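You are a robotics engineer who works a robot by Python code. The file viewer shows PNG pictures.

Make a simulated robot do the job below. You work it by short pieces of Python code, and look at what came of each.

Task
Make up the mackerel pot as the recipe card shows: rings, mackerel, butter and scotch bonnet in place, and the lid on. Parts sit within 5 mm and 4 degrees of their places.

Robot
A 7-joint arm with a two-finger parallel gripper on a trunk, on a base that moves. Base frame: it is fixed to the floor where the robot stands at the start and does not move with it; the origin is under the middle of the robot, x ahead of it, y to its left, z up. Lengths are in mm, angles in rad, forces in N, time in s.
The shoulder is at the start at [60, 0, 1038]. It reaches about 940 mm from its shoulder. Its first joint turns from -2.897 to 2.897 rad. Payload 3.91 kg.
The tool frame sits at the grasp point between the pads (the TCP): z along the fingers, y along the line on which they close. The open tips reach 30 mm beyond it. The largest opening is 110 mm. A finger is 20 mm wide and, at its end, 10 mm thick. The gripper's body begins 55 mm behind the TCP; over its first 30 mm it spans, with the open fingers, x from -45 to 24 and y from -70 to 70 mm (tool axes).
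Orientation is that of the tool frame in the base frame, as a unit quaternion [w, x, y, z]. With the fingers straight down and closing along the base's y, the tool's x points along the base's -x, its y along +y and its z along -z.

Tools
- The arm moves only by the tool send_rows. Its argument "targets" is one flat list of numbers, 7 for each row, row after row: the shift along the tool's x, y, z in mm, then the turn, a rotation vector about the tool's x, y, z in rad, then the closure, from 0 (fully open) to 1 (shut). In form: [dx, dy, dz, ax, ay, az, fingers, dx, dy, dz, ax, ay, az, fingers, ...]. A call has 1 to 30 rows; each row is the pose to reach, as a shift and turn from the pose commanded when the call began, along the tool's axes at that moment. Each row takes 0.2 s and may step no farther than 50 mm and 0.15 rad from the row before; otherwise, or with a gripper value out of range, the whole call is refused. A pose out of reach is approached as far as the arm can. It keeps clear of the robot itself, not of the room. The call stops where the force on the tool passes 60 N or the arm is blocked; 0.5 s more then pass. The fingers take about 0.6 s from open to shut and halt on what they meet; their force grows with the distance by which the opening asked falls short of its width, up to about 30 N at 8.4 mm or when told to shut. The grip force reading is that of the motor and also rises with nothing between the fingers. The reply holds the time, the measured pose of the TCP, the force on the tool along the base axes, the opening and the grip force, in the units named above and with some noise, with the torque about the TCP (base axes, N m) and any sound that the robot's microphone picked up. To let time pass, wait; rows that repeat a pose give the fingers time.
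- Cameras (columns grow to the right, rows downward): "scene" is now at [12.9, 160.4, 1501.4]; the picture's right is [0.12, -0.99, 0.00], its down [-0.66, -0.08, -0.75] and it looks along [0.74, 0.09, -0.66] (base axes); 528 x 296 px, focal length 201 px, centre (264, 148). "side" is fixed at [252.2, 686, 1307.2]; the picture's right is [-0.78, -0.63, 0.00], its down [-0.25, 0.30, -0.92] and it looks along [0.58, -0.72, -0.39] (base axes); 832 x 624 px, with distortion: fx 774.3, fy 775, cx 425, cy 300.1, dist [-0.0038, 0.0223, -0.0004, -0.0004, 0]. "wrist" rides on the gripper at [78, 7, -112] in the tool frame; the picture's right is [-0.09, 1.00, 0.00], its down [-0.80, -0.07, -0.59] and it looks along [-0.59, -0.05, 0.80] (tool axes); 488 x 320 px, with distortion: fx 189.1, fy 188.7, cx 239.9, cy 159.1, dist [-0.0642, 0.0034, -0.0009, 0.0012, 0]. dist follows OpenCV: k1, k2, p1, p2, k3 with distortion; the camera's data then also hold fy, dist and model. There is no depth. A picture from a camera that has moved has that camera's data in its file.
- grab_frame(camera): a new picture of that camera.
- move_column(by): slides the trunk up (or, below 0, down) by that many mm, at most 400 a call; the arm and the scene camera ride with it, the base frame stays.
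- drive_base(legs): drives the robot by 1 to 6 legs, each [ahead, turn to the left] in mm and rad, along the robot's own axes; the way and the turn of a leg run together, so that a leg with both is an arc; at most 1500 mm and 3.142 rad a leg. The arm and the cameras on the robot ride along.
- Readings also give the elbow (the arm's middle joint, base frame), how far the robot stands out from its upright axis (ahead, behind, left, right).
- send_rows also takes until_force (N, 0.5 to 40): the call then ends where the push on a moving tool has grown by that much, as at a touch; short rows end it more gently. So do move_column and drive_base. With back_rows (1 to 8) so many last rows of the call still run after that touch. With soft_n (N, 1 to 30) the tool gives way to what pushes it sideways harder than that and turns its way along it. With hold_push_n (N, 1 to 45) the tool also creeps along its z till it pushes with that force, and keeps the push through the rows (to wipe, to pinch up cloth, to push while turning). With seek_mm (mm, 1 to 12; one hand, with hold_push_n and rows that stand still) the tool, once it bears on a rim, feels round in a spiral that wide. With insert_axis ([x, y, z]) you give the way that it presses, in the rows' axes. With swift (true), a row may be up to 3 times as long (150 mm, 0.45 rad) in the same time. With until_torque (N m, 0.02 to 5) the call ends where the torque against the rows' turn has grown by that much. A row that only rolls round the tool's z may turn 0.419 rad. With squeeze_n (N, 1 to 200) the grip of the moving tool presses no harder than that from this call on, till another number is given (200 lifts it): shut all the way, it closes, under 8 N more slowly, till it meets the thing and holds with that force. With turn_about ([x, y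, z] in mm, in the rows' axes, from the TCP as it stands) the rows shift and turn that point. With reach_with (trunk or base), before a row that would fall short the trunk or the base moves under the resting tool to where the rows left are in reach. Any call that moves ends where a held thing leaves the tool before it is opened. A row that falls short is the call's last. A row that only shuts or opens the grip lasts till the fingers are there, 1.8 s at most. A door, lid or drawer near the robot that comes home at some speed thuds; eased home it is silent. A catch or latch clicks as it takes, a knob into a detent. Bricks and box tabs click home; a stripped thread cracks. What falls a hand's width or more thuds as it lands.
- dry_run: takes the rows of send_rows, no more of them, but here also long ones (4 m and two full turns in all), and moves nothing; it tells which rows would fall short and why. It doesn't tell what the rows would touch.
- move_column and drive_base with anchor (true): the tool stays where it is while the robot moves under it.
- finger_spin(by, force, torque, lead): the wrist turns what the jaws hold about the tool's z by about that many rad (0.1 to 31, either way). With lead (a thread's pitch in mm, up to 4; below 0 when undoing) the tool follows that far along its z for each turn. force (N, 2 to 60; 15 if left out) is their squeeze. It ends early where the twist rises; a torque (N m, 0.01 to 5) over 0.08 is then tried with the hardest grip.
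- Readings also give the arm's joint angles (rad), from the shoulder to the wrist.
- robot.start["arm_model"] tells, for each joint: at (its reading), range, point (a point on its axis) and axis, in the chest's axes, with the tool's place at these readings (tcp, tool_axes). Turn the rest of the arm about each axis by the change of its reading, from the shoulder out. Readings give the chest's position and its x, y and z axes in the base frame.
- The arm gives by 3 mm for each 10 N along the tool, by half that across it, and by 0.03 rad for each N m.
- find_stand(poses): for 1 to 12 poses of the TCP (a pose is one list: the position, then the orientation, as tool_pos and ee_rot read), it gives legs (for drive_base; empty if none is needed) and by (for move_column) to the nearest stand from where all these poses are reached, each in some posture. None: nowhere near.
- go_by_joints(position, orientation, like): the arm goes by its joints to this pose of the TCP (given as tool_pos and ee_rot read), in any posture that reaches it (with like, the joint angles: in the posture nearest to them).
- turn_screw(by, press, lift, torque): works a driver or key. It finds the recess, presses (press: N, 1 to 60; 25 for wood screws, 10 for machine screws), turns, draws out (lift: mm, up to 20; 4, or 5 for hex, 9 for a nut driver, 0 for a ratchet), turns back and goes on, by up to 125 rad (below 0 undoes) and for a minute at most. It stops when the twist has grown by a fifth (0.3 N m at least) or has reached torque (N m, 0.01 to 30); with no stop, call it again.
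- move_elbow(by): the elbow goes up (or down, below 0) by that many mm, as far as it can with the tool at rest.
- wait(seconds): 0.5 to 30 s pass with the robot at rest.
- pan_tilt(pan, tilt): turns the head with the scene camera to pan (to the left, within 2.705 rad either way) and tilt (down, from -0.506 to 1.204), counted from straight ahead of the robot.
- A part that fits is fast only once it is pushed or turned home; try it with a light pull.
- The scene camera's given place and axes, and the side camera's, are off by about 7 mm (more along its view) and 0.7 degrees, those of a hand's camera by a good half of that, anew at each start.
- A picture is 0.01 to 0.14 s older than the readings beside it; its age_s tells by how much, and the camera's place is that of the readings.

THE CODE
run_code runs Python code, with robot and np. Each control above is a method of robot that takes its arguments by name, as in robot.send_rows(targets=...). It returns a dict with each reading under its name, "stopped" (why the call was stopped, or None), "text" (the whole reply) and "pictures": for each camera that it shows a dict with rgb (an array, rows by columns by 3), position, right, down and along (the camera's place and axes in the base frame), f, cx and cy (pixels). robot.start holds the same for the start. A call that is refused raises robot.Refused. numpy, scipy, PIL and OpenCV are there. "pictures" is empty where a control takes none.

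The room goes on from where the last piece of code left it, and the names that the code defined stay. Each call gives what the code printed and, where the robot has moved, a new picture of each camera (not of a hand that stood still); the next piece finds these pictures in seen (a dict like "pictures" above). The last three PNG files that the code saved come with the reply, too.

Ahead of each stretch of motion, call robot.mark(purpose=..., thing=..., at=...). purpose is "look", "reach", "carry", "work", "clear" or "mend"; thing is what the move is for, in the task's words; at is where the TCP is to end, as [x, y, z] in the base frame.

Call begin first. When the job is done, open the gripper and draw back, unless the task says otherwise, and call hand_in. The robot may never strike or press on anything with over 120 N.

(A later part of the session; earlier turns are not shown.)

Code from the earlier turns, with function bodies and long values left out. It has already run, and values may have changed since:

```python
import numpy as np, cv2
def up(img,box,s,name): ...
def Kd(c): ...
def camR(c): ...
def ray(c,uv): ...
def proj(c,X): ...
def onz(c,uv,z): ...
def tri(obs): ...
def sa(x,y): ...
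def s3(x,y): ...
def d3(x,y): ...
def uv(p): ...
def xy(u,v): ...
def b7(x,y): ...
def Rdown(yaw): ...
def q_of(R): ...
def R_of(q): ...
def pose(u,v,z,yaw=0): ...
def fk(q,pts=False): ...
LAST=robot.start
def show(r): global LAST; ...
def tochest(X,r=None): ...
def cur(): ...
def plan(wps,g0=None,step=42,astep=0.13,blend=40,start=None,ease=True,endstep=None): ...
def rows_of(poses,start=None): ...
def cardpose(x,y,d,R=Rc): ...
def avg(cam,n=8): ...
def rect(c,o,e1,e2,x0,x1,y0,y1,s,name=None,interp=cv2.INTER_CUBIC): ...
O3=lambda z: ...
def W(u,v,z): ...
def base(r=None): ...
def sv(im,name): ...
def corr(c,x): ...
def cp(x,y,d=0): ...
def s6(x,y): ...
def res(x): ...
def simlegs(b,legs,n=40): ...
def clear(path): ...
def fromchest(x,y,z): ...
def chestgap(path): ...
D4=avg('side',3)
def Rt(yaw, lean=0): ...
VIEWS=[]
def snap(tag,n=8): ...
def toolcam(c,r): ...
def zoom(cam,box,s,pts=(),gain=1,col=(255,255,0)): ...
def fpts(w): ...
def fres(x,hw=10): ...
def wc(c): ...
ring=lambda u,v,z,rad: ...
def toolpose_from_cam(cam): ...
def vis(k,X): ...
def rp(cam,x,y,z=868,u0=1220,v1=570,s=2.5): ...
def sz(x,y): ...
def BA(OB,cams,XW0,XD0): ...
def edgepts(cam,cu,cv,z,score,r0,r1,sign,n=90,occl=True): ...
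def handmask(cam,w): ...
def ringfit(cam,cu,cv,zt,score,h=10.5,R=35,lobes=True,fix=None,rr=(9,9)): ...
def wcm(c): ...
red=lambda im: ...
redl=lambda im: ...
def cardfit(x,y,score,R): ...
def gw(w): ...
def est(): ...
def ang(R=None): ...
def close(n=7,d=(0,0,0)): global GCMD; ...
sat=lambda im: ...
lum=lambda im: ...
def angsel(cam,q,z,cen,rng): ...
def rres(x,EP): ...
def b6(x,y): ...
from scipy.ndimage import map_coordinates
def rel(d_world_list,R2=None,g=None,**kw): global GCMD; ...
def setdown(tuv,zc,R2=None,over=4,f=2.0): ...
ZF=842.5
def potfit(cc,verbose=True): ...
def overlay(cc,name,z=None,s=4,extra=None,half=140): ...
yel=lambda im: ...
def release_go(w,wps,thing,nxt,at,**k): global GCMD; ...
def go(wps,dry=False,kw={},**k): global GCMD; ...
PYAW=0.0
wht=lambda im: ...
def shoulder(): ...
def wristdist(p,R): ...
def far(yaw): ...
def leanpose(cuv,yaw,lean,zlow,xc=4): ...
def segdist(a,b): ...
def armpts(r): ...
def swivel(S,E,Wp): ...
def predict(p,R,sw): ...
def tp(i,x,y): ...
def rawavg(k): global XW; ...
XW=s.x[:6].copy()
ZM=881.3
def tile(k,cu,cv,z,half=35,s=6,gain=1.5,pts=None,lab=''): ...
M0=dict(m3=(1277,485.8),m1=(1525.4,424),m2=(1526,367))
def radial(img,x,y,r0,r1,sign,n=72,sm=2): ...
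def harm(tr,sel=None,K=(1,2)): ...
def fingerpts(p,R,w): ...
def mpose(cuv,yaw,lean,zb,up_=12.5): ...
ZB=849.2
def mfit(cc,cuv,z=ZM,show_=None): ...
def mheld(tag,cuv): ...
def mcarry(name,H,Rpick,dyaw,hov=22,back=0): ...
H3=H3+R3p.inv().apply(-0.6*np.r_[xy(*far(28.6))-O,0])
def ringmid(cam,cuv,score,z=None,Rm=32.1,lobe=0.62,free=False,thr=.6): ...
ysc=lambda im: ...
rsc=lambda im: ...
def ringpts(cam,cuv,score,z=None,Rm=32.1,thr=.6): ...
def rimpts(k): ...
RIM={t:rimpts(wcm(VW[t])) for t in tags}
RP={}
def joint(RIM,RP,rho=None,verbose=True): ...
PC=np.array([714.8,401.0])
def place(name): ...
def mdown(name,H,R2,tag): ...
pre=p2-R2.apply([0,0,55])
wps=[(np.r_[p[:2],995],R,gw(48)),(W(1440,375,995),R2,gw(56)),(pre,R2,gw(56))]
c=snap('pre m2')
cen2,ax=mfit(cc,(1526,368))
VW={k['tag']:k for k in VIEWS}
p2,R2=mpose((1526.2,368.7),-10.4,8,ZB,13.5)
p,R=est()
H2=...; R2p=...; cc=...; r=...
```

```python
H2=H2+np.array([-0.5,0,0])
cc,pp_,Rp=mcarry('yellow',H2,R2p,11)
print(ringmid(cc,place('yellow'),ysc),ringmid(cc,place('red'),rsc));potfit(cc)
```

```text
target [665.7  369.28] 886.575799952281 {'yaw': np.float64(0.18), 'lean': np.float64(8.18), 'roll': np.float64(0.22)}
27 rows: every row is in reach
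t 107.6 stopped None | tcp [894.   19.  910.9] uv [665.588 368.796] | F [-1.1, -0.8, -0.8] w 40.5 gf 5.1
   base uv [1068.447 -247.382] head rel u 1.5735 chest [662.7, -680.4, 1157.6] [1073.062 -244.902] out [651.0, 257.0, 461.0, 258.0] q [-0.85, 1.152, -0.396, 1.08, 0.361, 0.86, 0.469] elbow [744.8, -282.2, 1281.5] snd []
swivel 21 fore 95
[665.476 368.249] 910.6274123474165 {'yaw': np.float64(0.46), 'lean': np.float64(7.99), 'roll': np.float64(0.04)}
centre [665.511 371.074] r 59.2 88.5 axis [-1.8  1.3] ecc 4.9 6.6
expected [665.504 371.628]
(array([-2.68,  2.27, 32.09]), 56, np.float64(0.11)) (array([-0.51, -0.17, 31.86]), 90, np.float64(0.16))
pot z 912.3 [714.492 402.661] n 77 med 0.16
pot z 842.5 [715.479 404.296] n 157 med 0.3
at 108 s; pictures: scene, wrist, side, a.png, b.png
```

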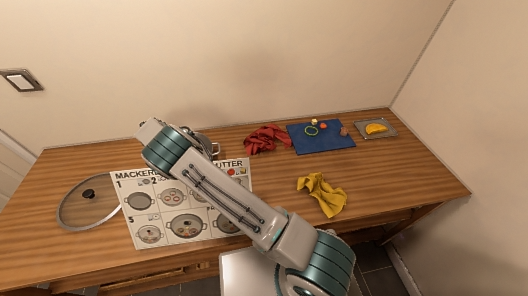

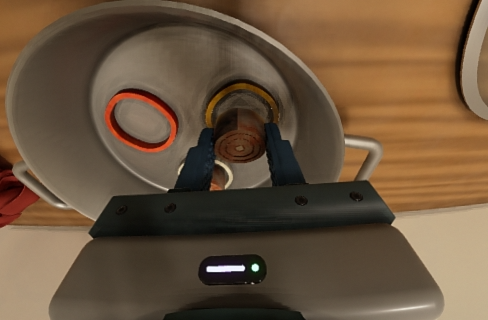

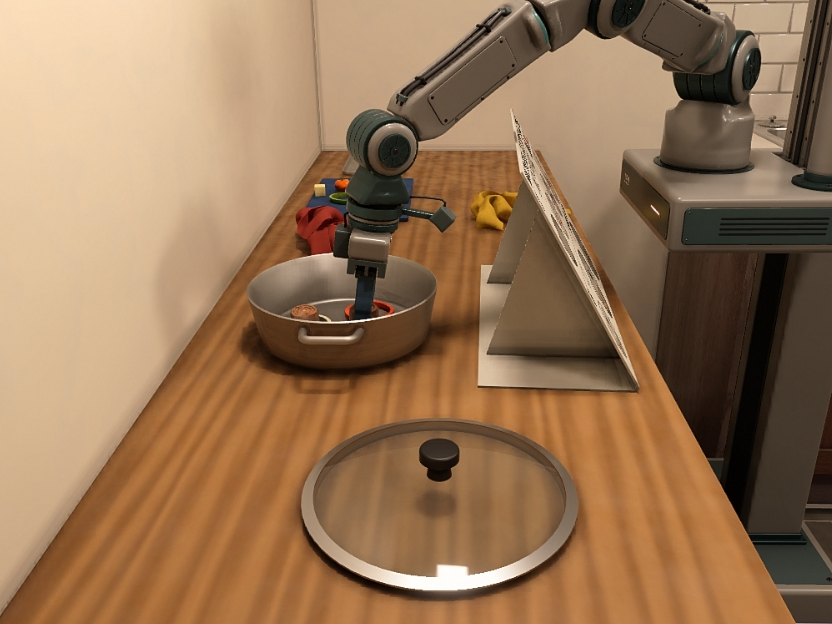

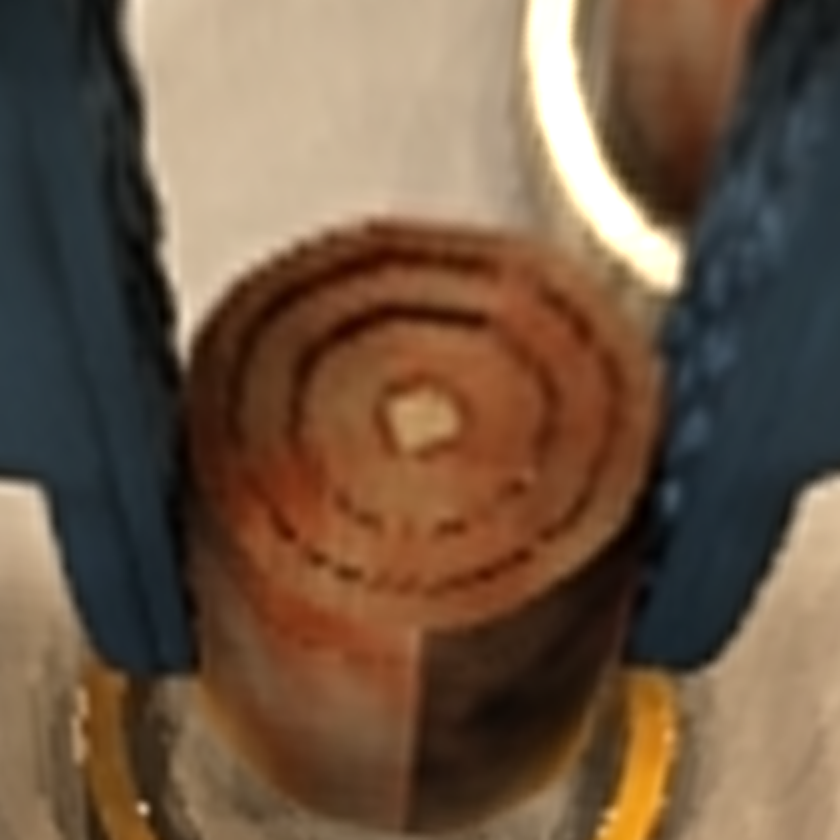

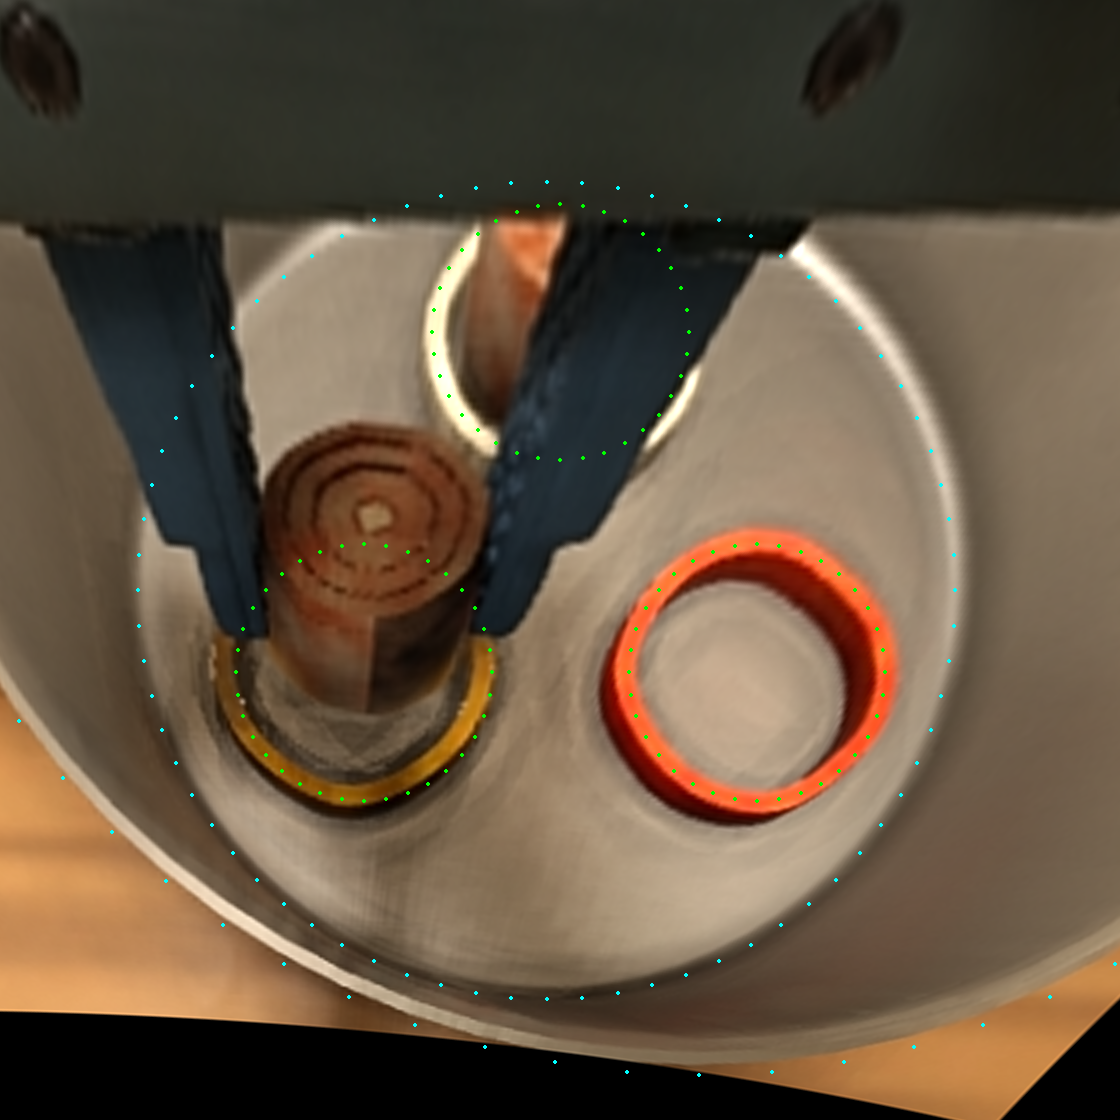

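```python
VW={k['tag']:k for k in VIEWS}
def shift(a,b,box):
    x0,y0,x1,y1=box;A=a['rgbf'][y0:y1,x0:x1].mean(-1).astype(np.float32);B=b['rgbf'][y0:y1,x0:x1].mean(-1).astype(np.float32)
    w=np.eye(2,3,dtype=np.float32);_,w=cv2.findTransformECC(A,B,w,cv2.MOTION_TRANSLATION,(3,100,1e-6),None,3);return w[:,2]
print('pot handle shift px',shift(D4,VW['pre m2']['side'],(285,322,380,355)),'card',shift(D4,VW['pre m2']['side'],(470,330,645,400)))
for t in('m down white','m low yellow'):
    k=wcm(VW[t]);RIM[t]=rimpts(k);RP[t,'yellow']=ringpts(k,place('yellow')+[-2,2],ysc);RP[t,'red']=ringpts(k,place('red'),rsc)
RP['m low yellow','white']=ringpts(wcm(VW['m low yellow']),place('white'),lum,Rm=32.6)
x=joint(RIM,RP,None);print(x[-60:].reshape(-1,6)*[1000,1000,1000,1,1,1])
```

```text
pot handle shift px [-0.039  0.011] card [0.017 0.002]
cost 88.9 pot [714.907 401.056 126.436 913.866   0.895] Rm,z [ 31.792 854.186] dXW [ 1.03  -1.3   -1.375] [ 0.145  0.116 -1.257]
   red [763.719 371.445] off [-0.206 -1.311]
   red0 [764.291 371.6  ] off [ 0.367 -1.157]
   white [716.265 454.737] off [ 1.358 -2.919]
   yellow [663.657 373.478] off [-2.233  0.722]
   yellow0 [663.723 373.437] off [-2.167  0.68 ]
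[[ 0.173 -0.05   0.361  0.404 -0.032 -0.618]
 [ 0.395  0.053  0.602  0.077 -0.289 -1.156]
 [ 0.307  0.061 -0.419 -0.398  0.199 -0.151]
 [-0.025 -0.366 -0.331  0.065  0.973  0.44 ]
 [ 0.077 -0.005  0.02  -0.036 -0.072 -0.172]
 [-0.164 -1.532 -0.175 -0.137  0.78  -0.017]
 [-0.001  0.08  -0.095 -0.092 -0.122  0.032]
 [-0.016 -0.099 -1.76   0.506 -0.109  0.024]
 [-0.287  2.859  0.147  0.056  1.186  0.103]
 [-0.029  0.043  0.056 -0.024  1.722  0.153]]
at 108 s; pictures: none, as the robot has not moved
```

```python
XW=XW+x[7:13];PC=x[:2].copy();ZF=843.8;ZB=850.4;ZM=882.5;ZR=914.3;RR=127.4
k=VW['held m2'];cen,_=mfit(wc(k),(1527,368),ZM);pk,Rk=toolpose_from_cam(rawavg(k));H2=Rk.inv().apply(W(*cen,ZM)-pk);print(H2)
mfit(wc(VW['pre m2']),(1526,368),ZM)
H2=H2+np.array([-0.4,0,0])
cc=mdown('yellow',H2,Rt(0.2,8.1),'m down yellow')
```

```text
centre [1527.427  366.794] r 58.8 87.6 axis [-14.4 -11.6] ecc 4.6 5.9
[-0.156 -0.008 10.981]
centre [1526.05   367.583] r 60.2 89.9 axis [-7.7 -8.7] ecc 4.5 7.3
t 110.1 stopped stopped in row 10: the force on the tool changed by as much as was asked; the commanded pose now lies on the row's line, as far along as the tool got | tcp [893.1  20.1 887.9] uv [664.167 368.767] | F [-1.0, -0.6, 1.4] w 40.5 gf 5.7
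   base uv [1068.447 -247.382] head rel u 1.5735 chest [662.7, -680.5, 1157.6] [1073.141 -244.964] out [652.0, 257.0, 462.0, 258.0] q [-0.846, 1.197, -0.393, 1.063, 0.363, 0.829, 0.483] elbow [745.4, -279.4, 1260.4] snd []
[665.889 370.659] 886.6931812904667 -> [664.704 368.905] 887.0177670563794 {'yaw': np.float64(-0.05), 'lean': np.float64(8.41), 'roll': np.float64(0.18)}
centre [664.762 370.67 ] r 59.2 88.5 axis [-0.5  2.2] ecc 4.5 6.5
off [-1.128 -2.087] [-1.143 -1.695]
at 110 s; pictures: scene, wrist, side, a.png, b.png
```

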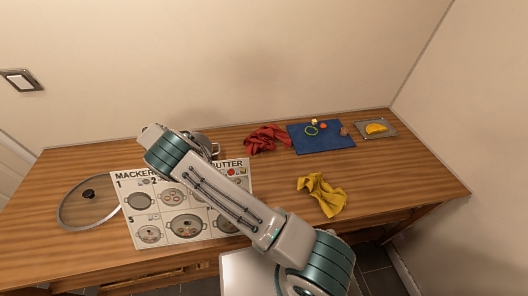

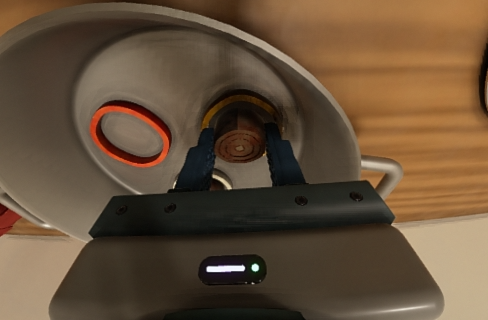

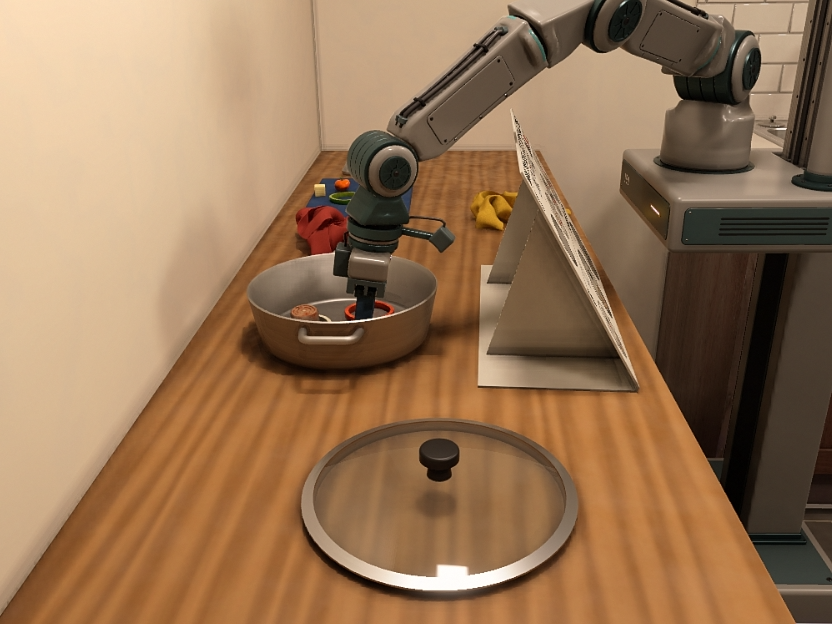

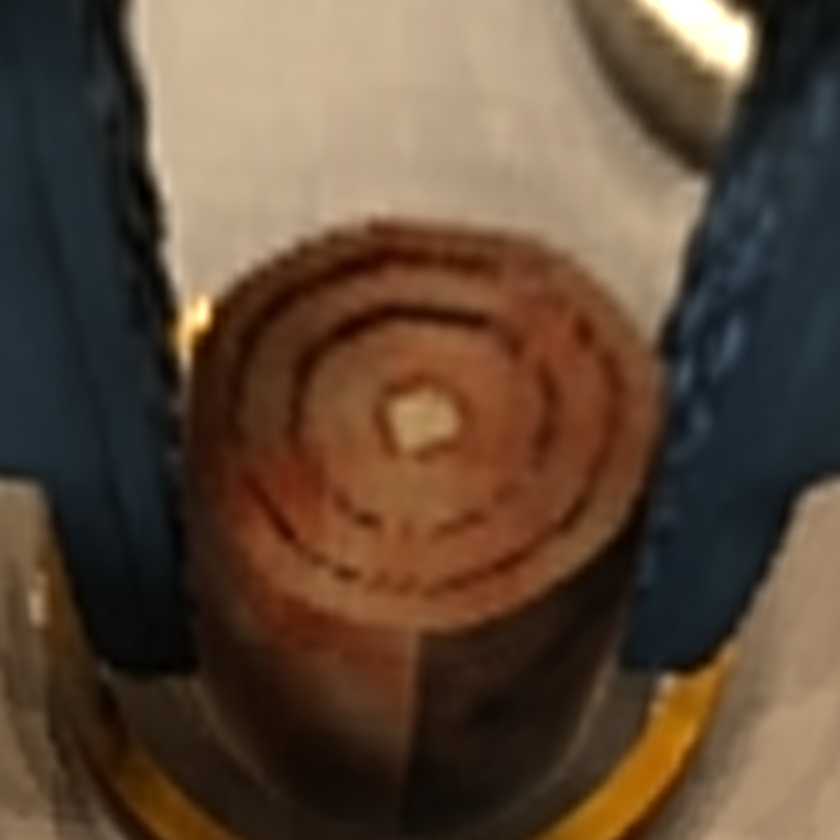

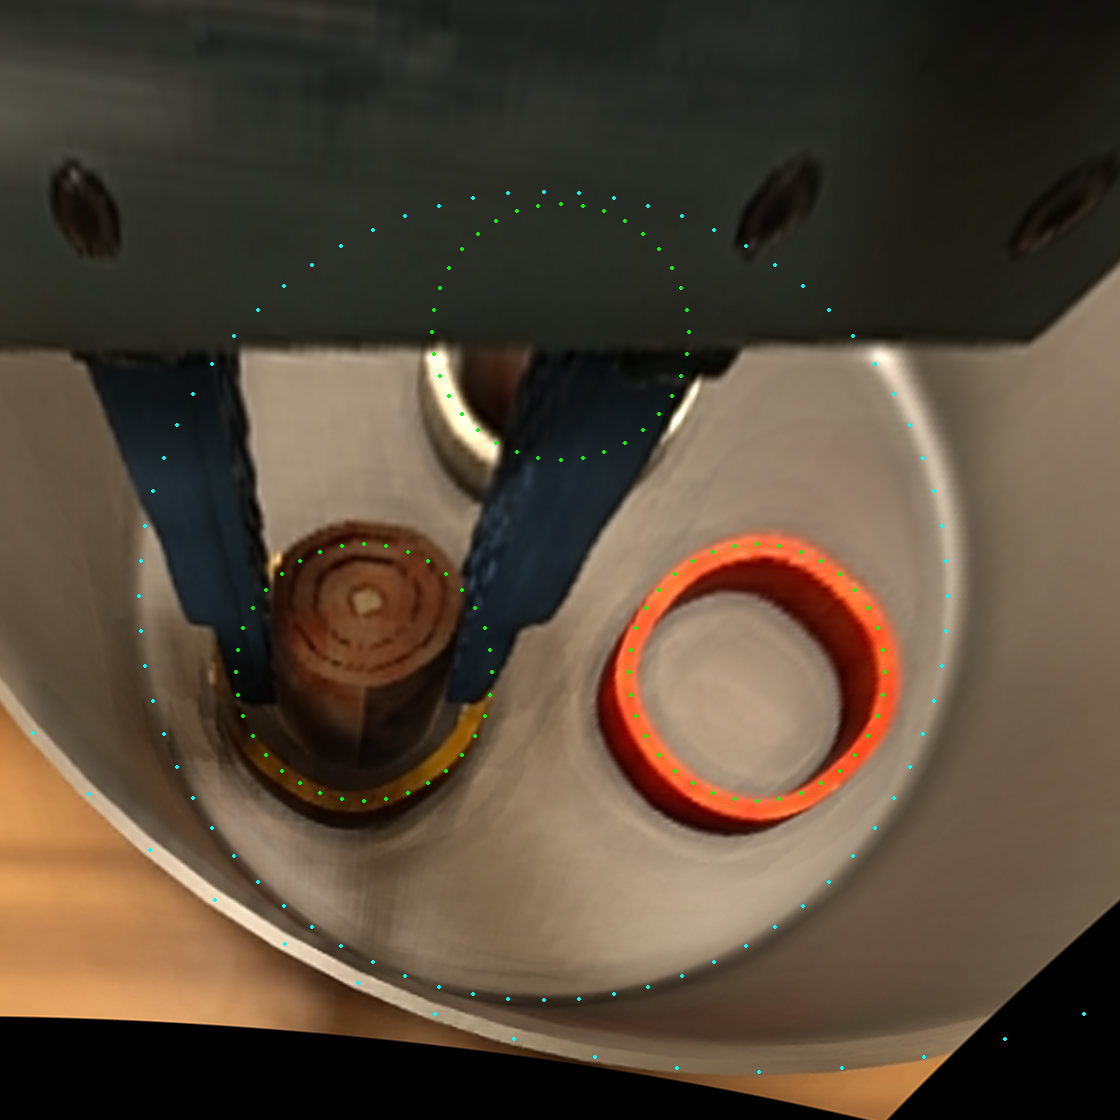

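```python
for t in('pre red','pre white','held white','pre m2'): mfit(wc(VW[t]),M0['m1'],ZM)
p,R=est()
p1_,R1=mpose((1524.3,423.3),-4,16,ZB,13)
pre=p1_-R1.apply([0,0,55])
wps=[(np.r_[p[:2],995],R,gw(48)),(W(1440,405,995),R1,gw(50)),(pre,R1,gw(50))]
r=release_go(48,wps,'mackerel','mackerel',p1_,blend=50)
c=snap('pre m1');cc=wcm(c)
cen1,ax=mfit(cc,M0['m1'],ZM)
sv(np.hstack([cv2.resize(tile(k,*cen1,ZM,gain=1.4),None,fx=1.7,fy=1.7,interpolation=cv2.INTER_CUBIC) for k in(cc,wc(VW['pre white']))]),'a.png')
```

```text
centre [1523.984  422.736] r 60.2 90.9 axis [86.6 81.3] ecc 6.0 8.0
centre [1524.243  423.243] r 60.3 90.5 axis [83.7 85.3] ecc 6.3 8.3
centre [1524.959  423.063] r 60.4 89.6 axis [85.5 81.9] ecc 5.9 7.0
centre [1523.63  422.47] r 60.6 90.5 axis [81.  86.5] ecc 5.8 9.0
t 110.7 stopped None | tcp [894.8  18.5 885.7] uv [666.475 369.116] | F [0.4, 1.2, -0.3] w 48.2 gf 0.1
   base uv [1068.447 -247.382] head rel u 1.5735 chest [662.7, -680.5, 1157.6] [1073.141 -244.964] out [651.0, 257.0, 462.0, 258.0] q [-0.846, 1.197, -0.393, 1.066, 0.363, 0.827, 0.483] elbow [745.4, -279.4, 1260.4] snd []
t 116.2 stopped None | tcp [1451.1 -632.9  948.9] uv [1522.352  404.69 ] | F [1.1, -0.3, 0.1] w 49.5 gf 0.0
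   base uv [1068.447 -247.382] head rel u 1.5735 chest [662.9, -680.6, 1157.8] [1073.343 -244.868] out [674.0, 257.0, 258.0, 507.0] q [0.625, 1.175, -0.187, 0.874, 0.422, 0.908, -0.834] elbow [1075.4, -634.4, 1269.2] snd []
centre [1523.882  424.014] r 60.2 90.2 axis [78.8 81.6] ecc 5.9 9.8
at 116 s; pictures: scene, wrist, side, a.png
```

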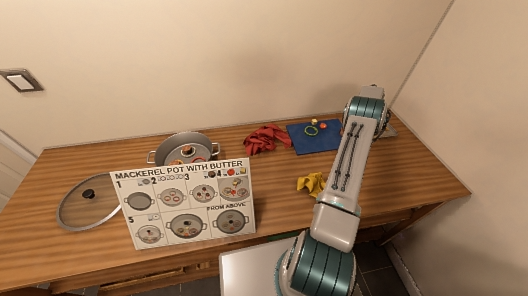

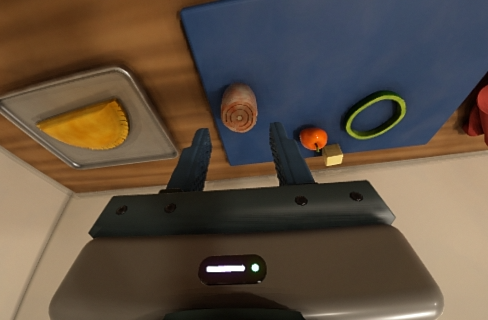

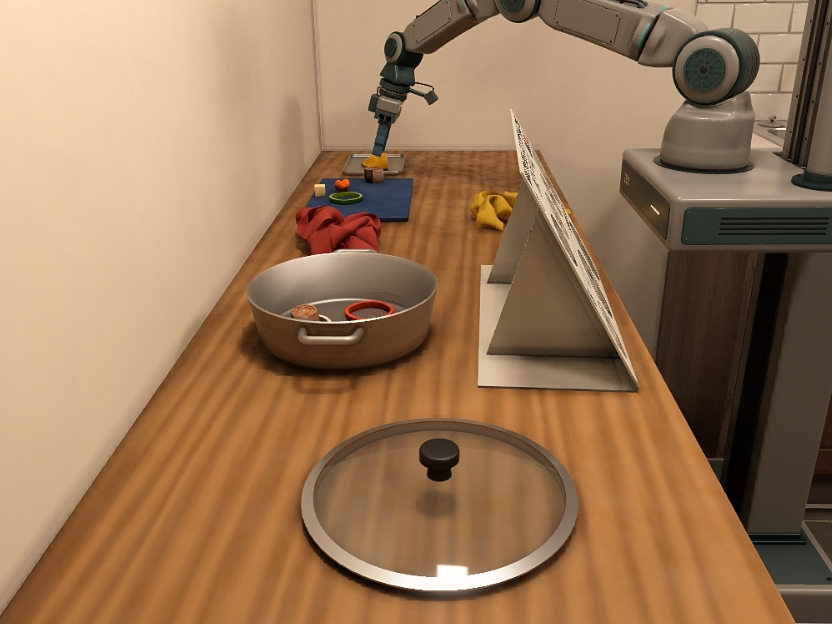

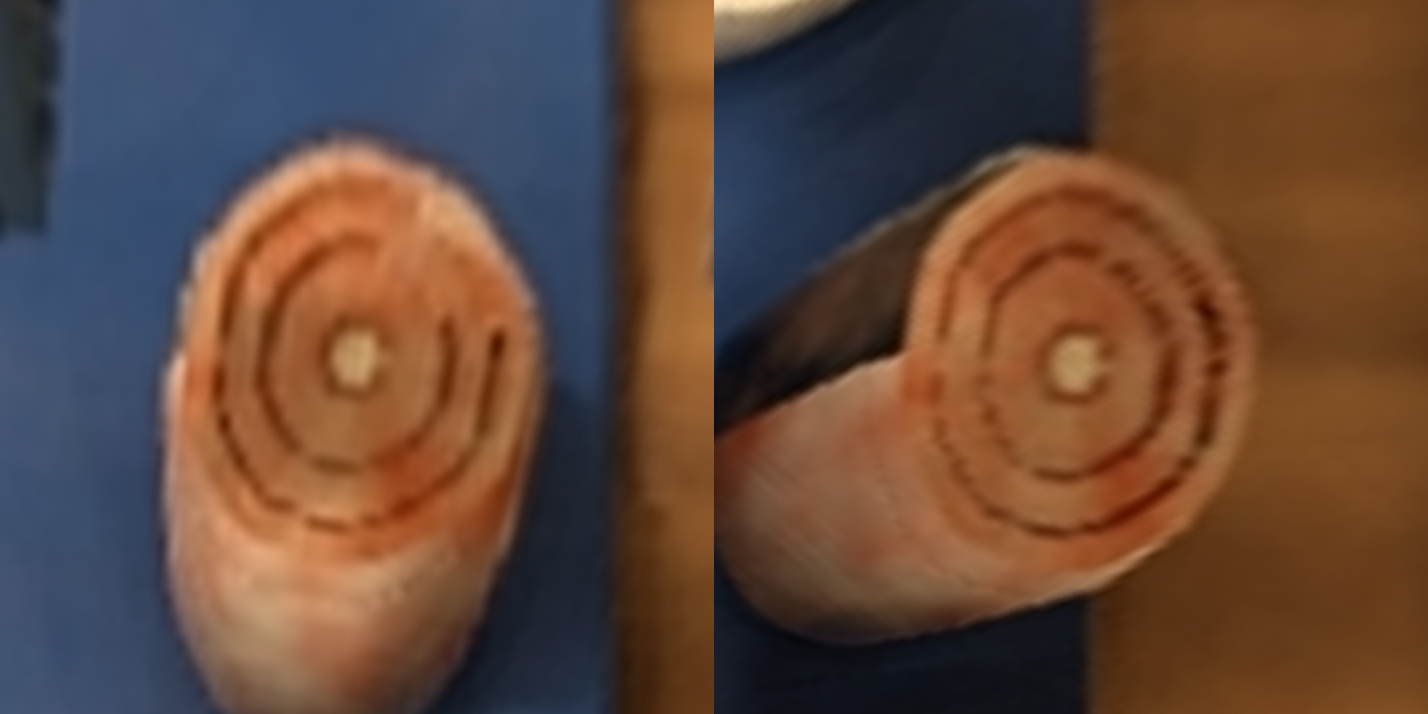

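```python
PREM1=cc
def mheld(tag,cuv):
    c=snap(tag);cc=wcm(c);p,R=est();cen,ax=mfit(cc,cuv,ZM);print(uv(p),p[2],ang(R))
    sv(cv2.resize(tile(cc,*cen,ZM,gain=1.5),None,fx=2,fy=2,interpolation=cv2.INTER_CUBIC),'a.png')
    H=R.inv().apply(W(*cen,ZM)-p);print('top centre in hand',H);return cc,H,R,cen
def relrot(k1,c1,z1,k2,c2,z2,guess=0):
    def pol(k,c_,z):
        ti=tile(k,*c_,z,gain=1).astype(np.float32);f=ti[...,1]/(ti[...,0]+1);g=np.log(ti[...,0]+5)
        rs=np.arange(20,100,1.);t=np.radians(np.arange(0,360,.5));co=[209.5-rs[None]*np.sin(t)[:,None],209.5+rs[None]*np.cos(t)[:,None]]
        a=map_coordinates(cv2.GaussianBlur(f,(0,0),3)-cv2.GaussianBlur(f,(0,0),25),co,order=1);b=map_coordinates(cv2.GaussianBlur(g,(0,0),3)-cv2.GaussianBlur(g,(0,0),10),co,order=1)
        return [(q-q.mean())/q.std() for q in(a,b)]
    A,B=pol(k1,c1,z1),pol(k2,c2,z2);ds=np.arange(-40,41)+int(guess*2)
    out=[]
    for a,b in zip(A,B):
        sc=[(np.roll(a,d,0)*b).mean() for d in ds];out.append((ds[int(np.argmax(sc))]/2,round(max(sc),2)))
    return out
p1_,R1=mpose((1524.0,423.5),-4.5,16,ZB,12.5)
r=go([(p1_,R1,gw(50))],step=22)
p,R=est();print(uv(p1_),p1_[2],'->',uv(p),p[2],ang(R))
if not r['stopped'] and np.linalg.norm(p-p1_)<3.5:
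    r=close(7)
    cc,H1,R1p,cenh=mheld('held m1',(1524,423.5))
    print('turned by',relrot(PREM1,cen1,ZM,cc,cenh,ZM))
    VW={k['tag']:k for k in VIEWS}
    k=wc(VW['m down yellow']);pk,Rk=toolpose_from_cam(rawavg(VW['m down yellow']));b=pk+Rk.apply(H2);c2_,_=mfit(k,uv(b),b[2])
    print('vs placed piece 2',relrot(k,c2_,b[2],cc,cenh,ZM,86),relrot(k,c2_,b[2],PREM1,cen1,ZM,86))
```

```text
t 117.4 stopped None | tcp [1460.9 -628.3  895.7] uv [1524.782  415.239] | F [0.0, -0.3, 0.4] w 49.5 gf 0.1
   base uv [1068.447 -247.382] head rel u 1.5735 chest [663.0, -680.8, 1157.8] [1073.562 -244.913] out [685.0, 257.0, 258.0, 510.0] q [0.63, 1.3, -0.176, 0.766, 0.424, 0.878, -0.817] elbow [1089.0, -637.4, 1224.3] snd []
[1523.464  416.684] 894.4942244363195 -> [1524.445  415.029] 895.0959345127187 {'yaw': np.float64(-4.53), 'lean': np.float64(16.25), 'roll': np.float64(-0.03)}
t 118.7 stopped None | tcp [1461.2 -627.8  895.5] uv [1524.574  415.784] | F [-1.0, -0.5, 0.1] w 33.8 gf 6.1
   base uv [1068.447 -247.382] head rel u 1.5735 chest [662.9, -680.8, 1157.8] [1073.5   -244.991] out [686.0, 257.0, 258.0, 510.0] q [0.63, 1.302, -0.175, 0.764, 0.424, 0.878, -0.815] elbow [1084.9, -638.7, 1222.5] snd []
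centre [1524.728  422.799] r 59.5 89.7 axis [-89.2  86.9] ecc 6.0 5.3
[1524.229  415.559] 894.8803159113779 {'yaw': np.float64(-4.54), 'lean': np.float64(16.27), 'roll': np.float64(-0.02)}
top centre in hand [-3.497  0.071 13.918]
turned by [(np.float64(0.0), np.float32(0.88)), (np.float64(-1.5), np.float32(0.61))]
centre [664.762 370.67 ] r 59.2 88.5 axis [-0.5  2.2] ecc 4.5 6.5
vs placed piece 2 [(np.float64(83.5), np.float32(0.6)), (np.float64(81.5), np.float32(0.48))] [(np.float64(83.0), np.float32(0.69)), (np.float64(82.0), np.float32(0.61))]
at 119 s; pictures: scene, wrist, side, a.png
```

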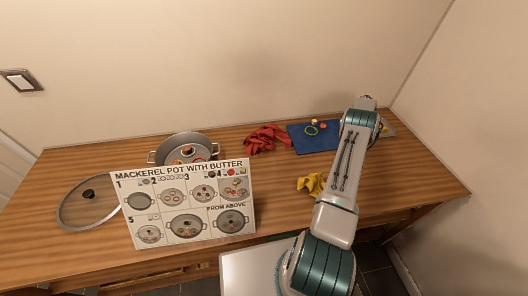

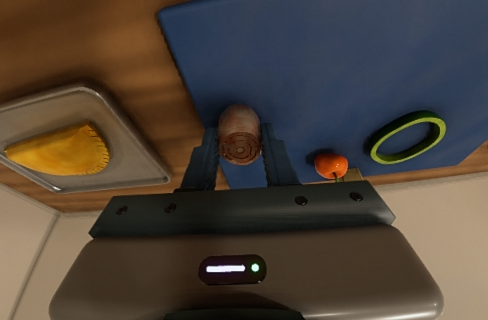

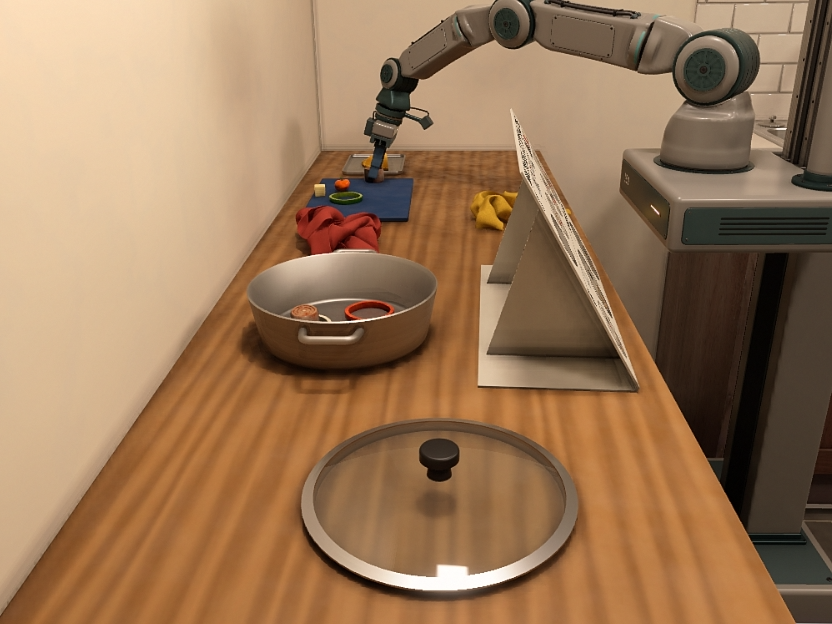

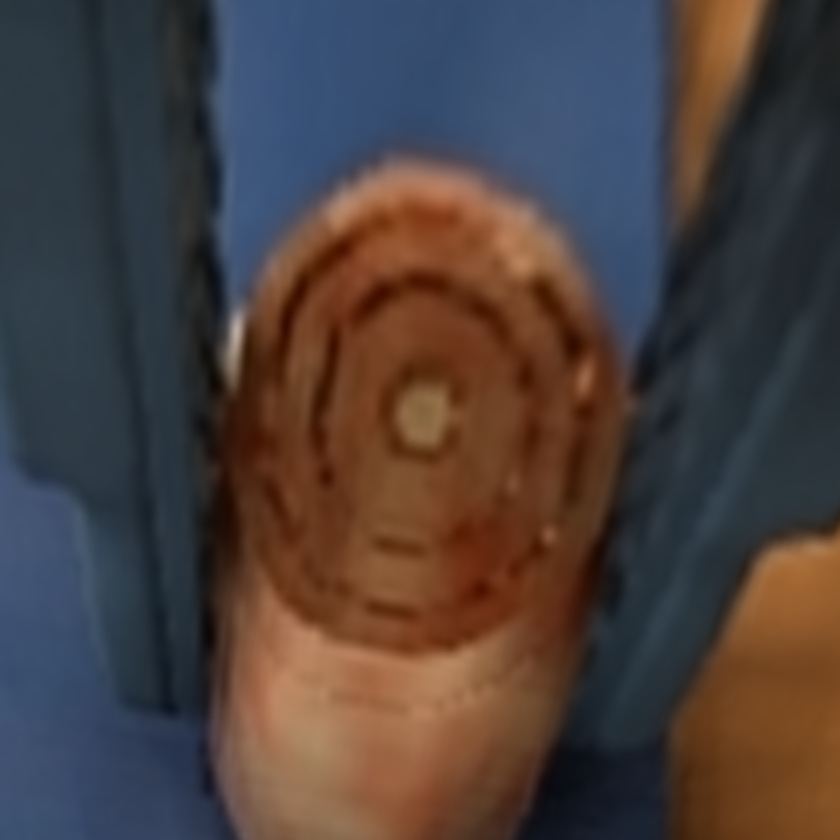

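```python
import io,contextlib
def q_(f,*a,**k):
    with contextlib.redirect_stdout(io.StringIO()): return f(*a,**k)
refs=[('pre m3',(1276,485),29),('pre yellow',(1276,485),29),('pre red',(1276,485),29),('pre m2',(1526,368),-10.6),('held m2',(1527,367),-11),('pre white',(1527,368),-10.6)]
for t in('pre m1','held m1','pre white','pre m2'):
    k=wc(VW[t]);ck,_=q_(mfit,k,(1524,423),ZM);row=[]
    for rt,g_,a in refs:
        kr=wc(VW[rt]);cr,_=q_(mfit,kr,g_,ZM);o=relrot(kr,cr,ZM,k,ck,ZM,85-a);row.append([round(float(v[0])+a,1) for v in o])
    print(t,row)
sv(np.hstack([cv2.resize(tile(wc(VW[t]),*q_(mfit,wc(VW[t]),(1524,423),ZM)[0],ZM,gain=1.7,half=25,s=9),None,fx=1,fy=1) for t in('pre red','pre white','held white')]),'a.png')
```

```text
pre m1 [[86.0, 85.0], [83.5, 83.0], [87.0, 85.5], [85.9, 82.9], [85.0, 82.0], [84.4, 86.9]]
held m1 [[88.0, 86.5], [85.5, 91.0], [89.5, 86.0], [86.9, 85.9], [85.5, 81.5], [84.9, 85.9]]
pre white [[87.5, 87.0], [88.0, 87.0], [88.5, 89.0], [86.9, 85.9], [87.0, 86.0], [88.4, 91.4]]
pre m2 [[87.0, 86.0], [85.0, 84.5], [88.0, 86.5], [87.4, 85.9], [86.0, 83.5], [85.9, 87.9]]
at 119 s; pictures: a.png
```

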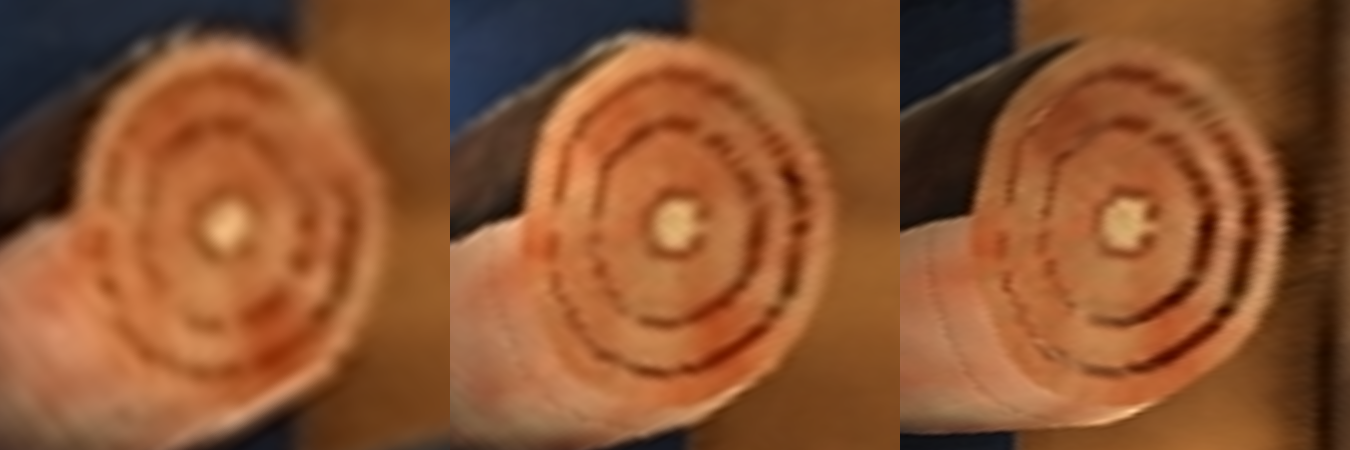

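```python
H1=H1+np.array([-0.3,0,0])
cc,pp_,Rp=mcarry('red',H1,R1p,-86.2)
print(ringmid(cc,place('white'),lum,Rm=32.3,lobe=0),ringmid(cc,place('red'),rsc,Rm=31.8))
```

```text
target [756.379 372.778] 888.1962613748367 {'yaw': np.float64(-90.74), 'lean': np.float64(16.27), 'roll': np.float64(-0.02)}
25 rows: every row is in reach
t 124.2 stopped None | tcp [951.3 -50.4 908.1] uv [755.558 371.037] | F [0.0, -0.5, -0.2] w 33.7 gf 5.2
   base uv [1068.447 -247.382] head rel u 1.5735 chest [662.7, -680.4, 1157.1] [1073.062 -244.902] out [674.0, 257.0, 451.0, 258.0] q [-0.953, 1.314, -0.853, 1.025, 0.628, 1.216, 1.868] elbow [720.2, -267.6, 1228.0] snd []
swivel 47 fore 75
[755.779 371.743] 908.1131471759402 {'yaw': np.float64(-90.59), 'lean': np.float64(16.33), 'roll': np.float64(0.06)}
centre [762.896 371.623] r 58.3 88.2 axis [-0.2  1.6] ecc 6.1 8.1
expected [763.336 371.722]
(array([ 1.91, -3.59, 32.28]), 46, np.float64(0.15)) (array([ 0.49, -1.68, 31.81]), 44, np.float64(0.11))
at 124 s; pictures: scene, wrist, side, a.png, b.png
```

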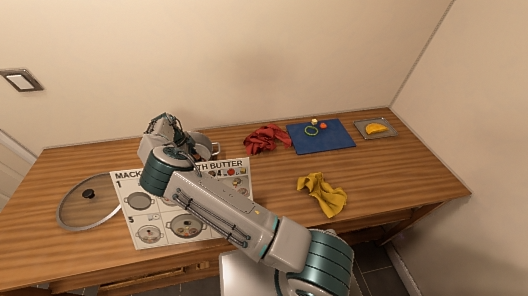

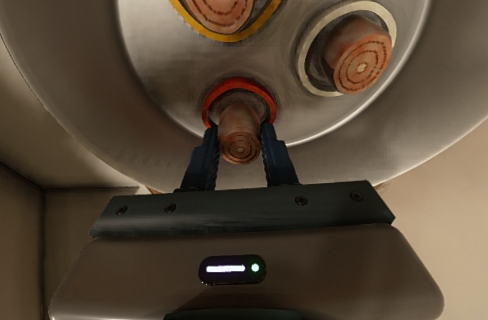

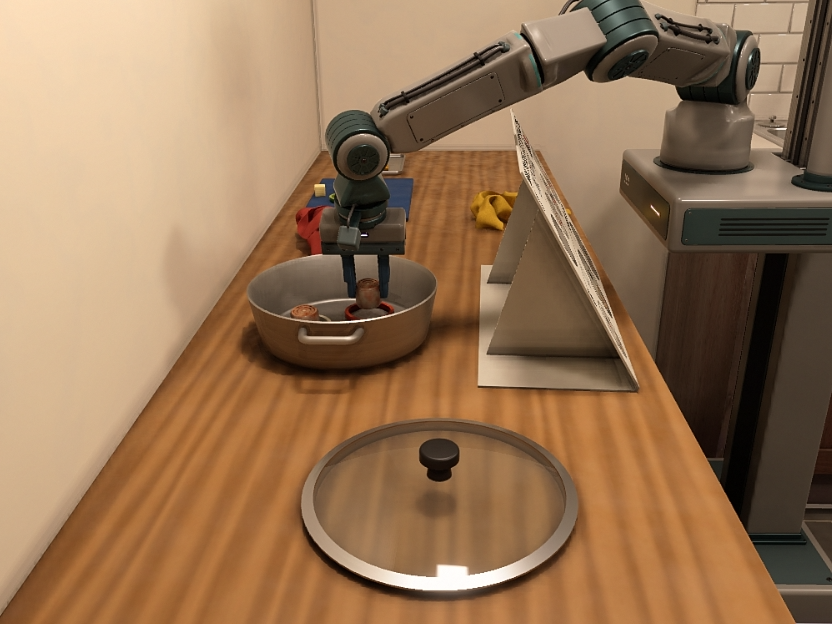

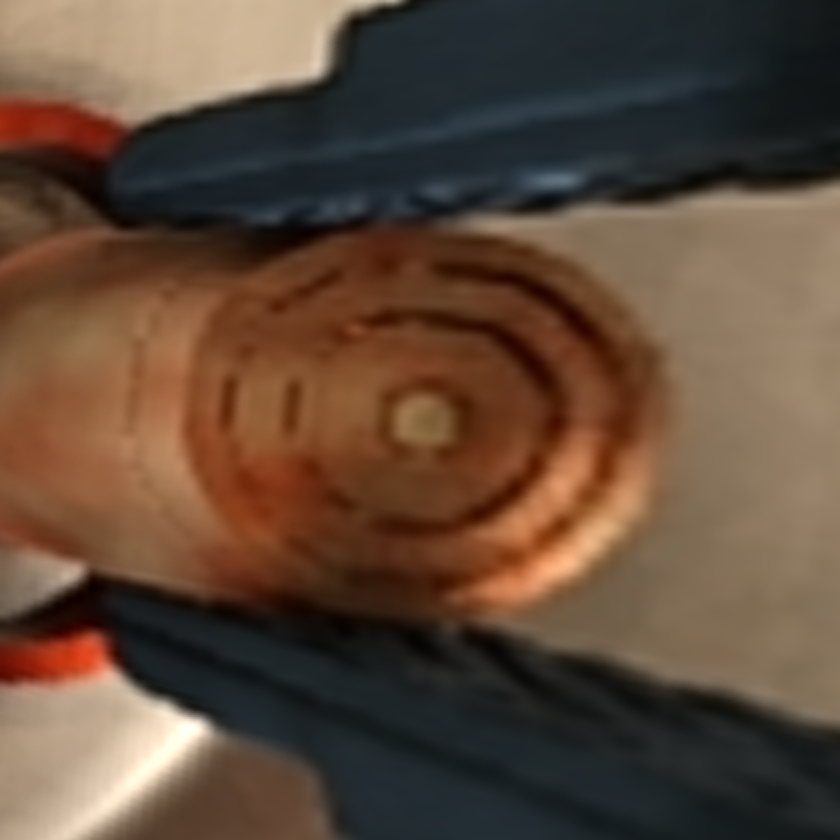

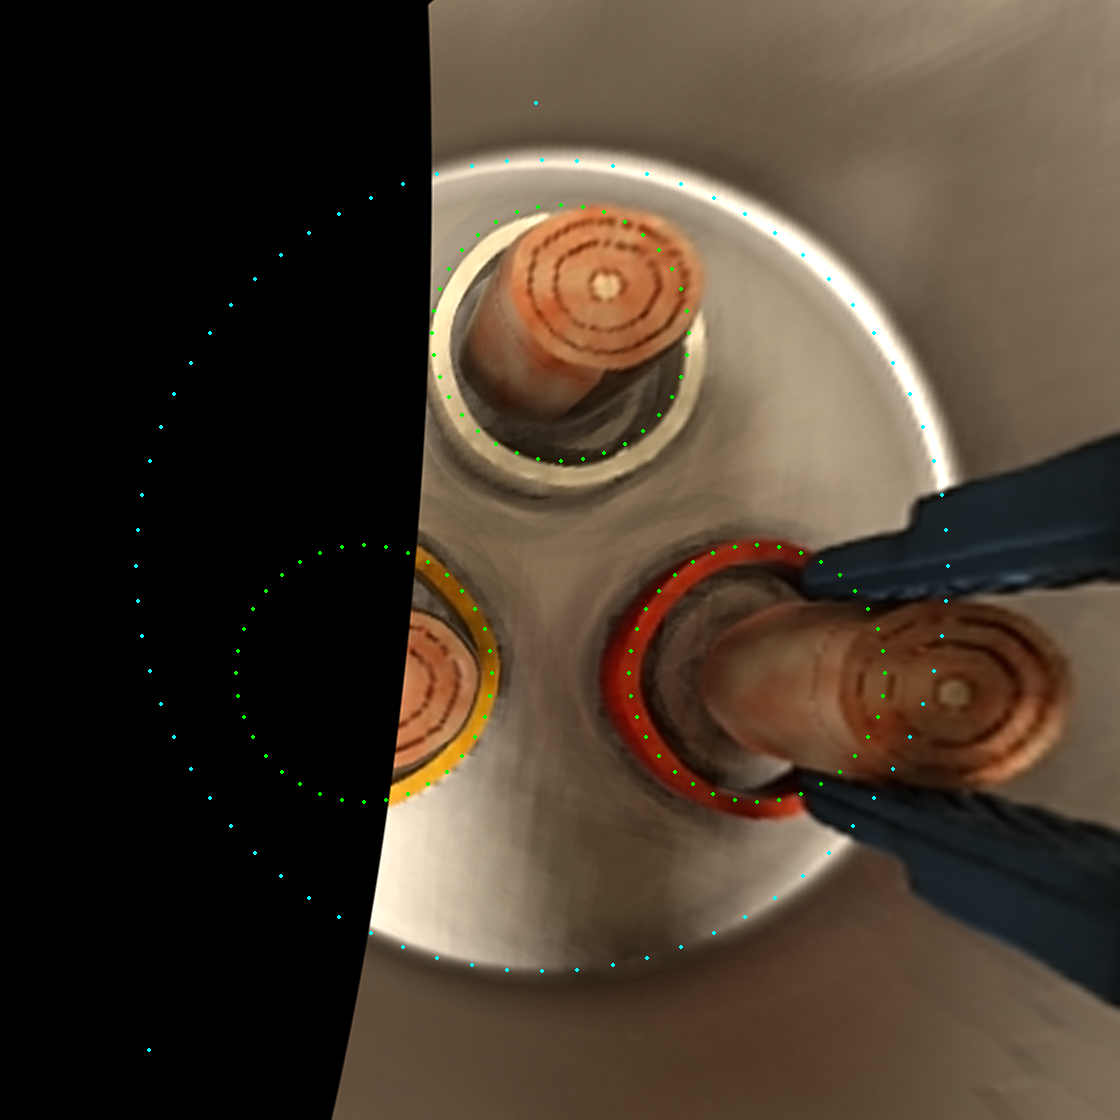

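```python
cc=mdown('red',H1+np.array([0.0,0,0]),Rt(-90.9,16.3),'m down red')
P_=armpts(LAST);print('fore %.0f'%segdist(P_[3],P_[5]))
VW={k['tag']:k for k in VIEWS}
for t in('m down yellow','m low red','m down red'):
    k=wcm(VW[t]);RIM[t]=rimpts(k)
    RP[t,'red']=ringpts(k,place('red'),rsc)
for t in('m low red','m down red'):
    RP[t,'white']=ringpts(wcm(VW[t]),place('white')+[1,-3],lambda im:im[...,2],Rm=32.3)
x=joint(RIM,RP,None)
```

```text
t 126.7 stopped stopped in row 10: the force on the tool changed by as much as was asked; the commanded pose now lies on the row's line, as far along as the tool got | tcp [952.2 -49.2 889.1] uv [755.169 372.486] | F [-0.5, -0.7, 0.5] w 33.7 gf 5.0
   base uv [1068.447 -247.382] head rel u 1.5735 chest [662.6, -680.5, 1157.1] [1073.079 -245.042] out [675.0, 257.0, 450.0, 258.0] q [-0.942, 1.347, -0.841, 1.005, 0.635, 1.197, 1.885] elbow [721.1, -265.0, 1215.4] snd []
[756.373 372.804] 888.19247703195 -> [755.569 371.382] 888.114135935458 {'yaw': np.float64(-91.05), 'lean': np.float64(16.4), 'roll': np.float64(0.06)}
centre [762.698 371.139] r 58.6 88.4 axis [2.2 1.2] ecc 5.8 8.3
off [-1.227 -1.617] [-0.782 -1.456]
fore 61
cost 111.8 pot [714.621 401.014 126.523 913.718   1.122] Rm,z [ 31.849 854.098] dXW [ 0.98  -0.4   -0.197] [ 0.262  0.055 -0.342]
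   red [763.477 371.05 ] off [-0.161 -1.663]
   red0 [764.187 371.413] off [ 0.549 -1.301]
   white [715.984 454.407] off [ 1.362 -3.207]
   yellow [663.217 373.116] off [-2.387  0.402]
   yellow0 [663.196 373.269] off [-2.408  0.555]
at 127 s; pictures: scene, wrist, side, a.png, b.png
```

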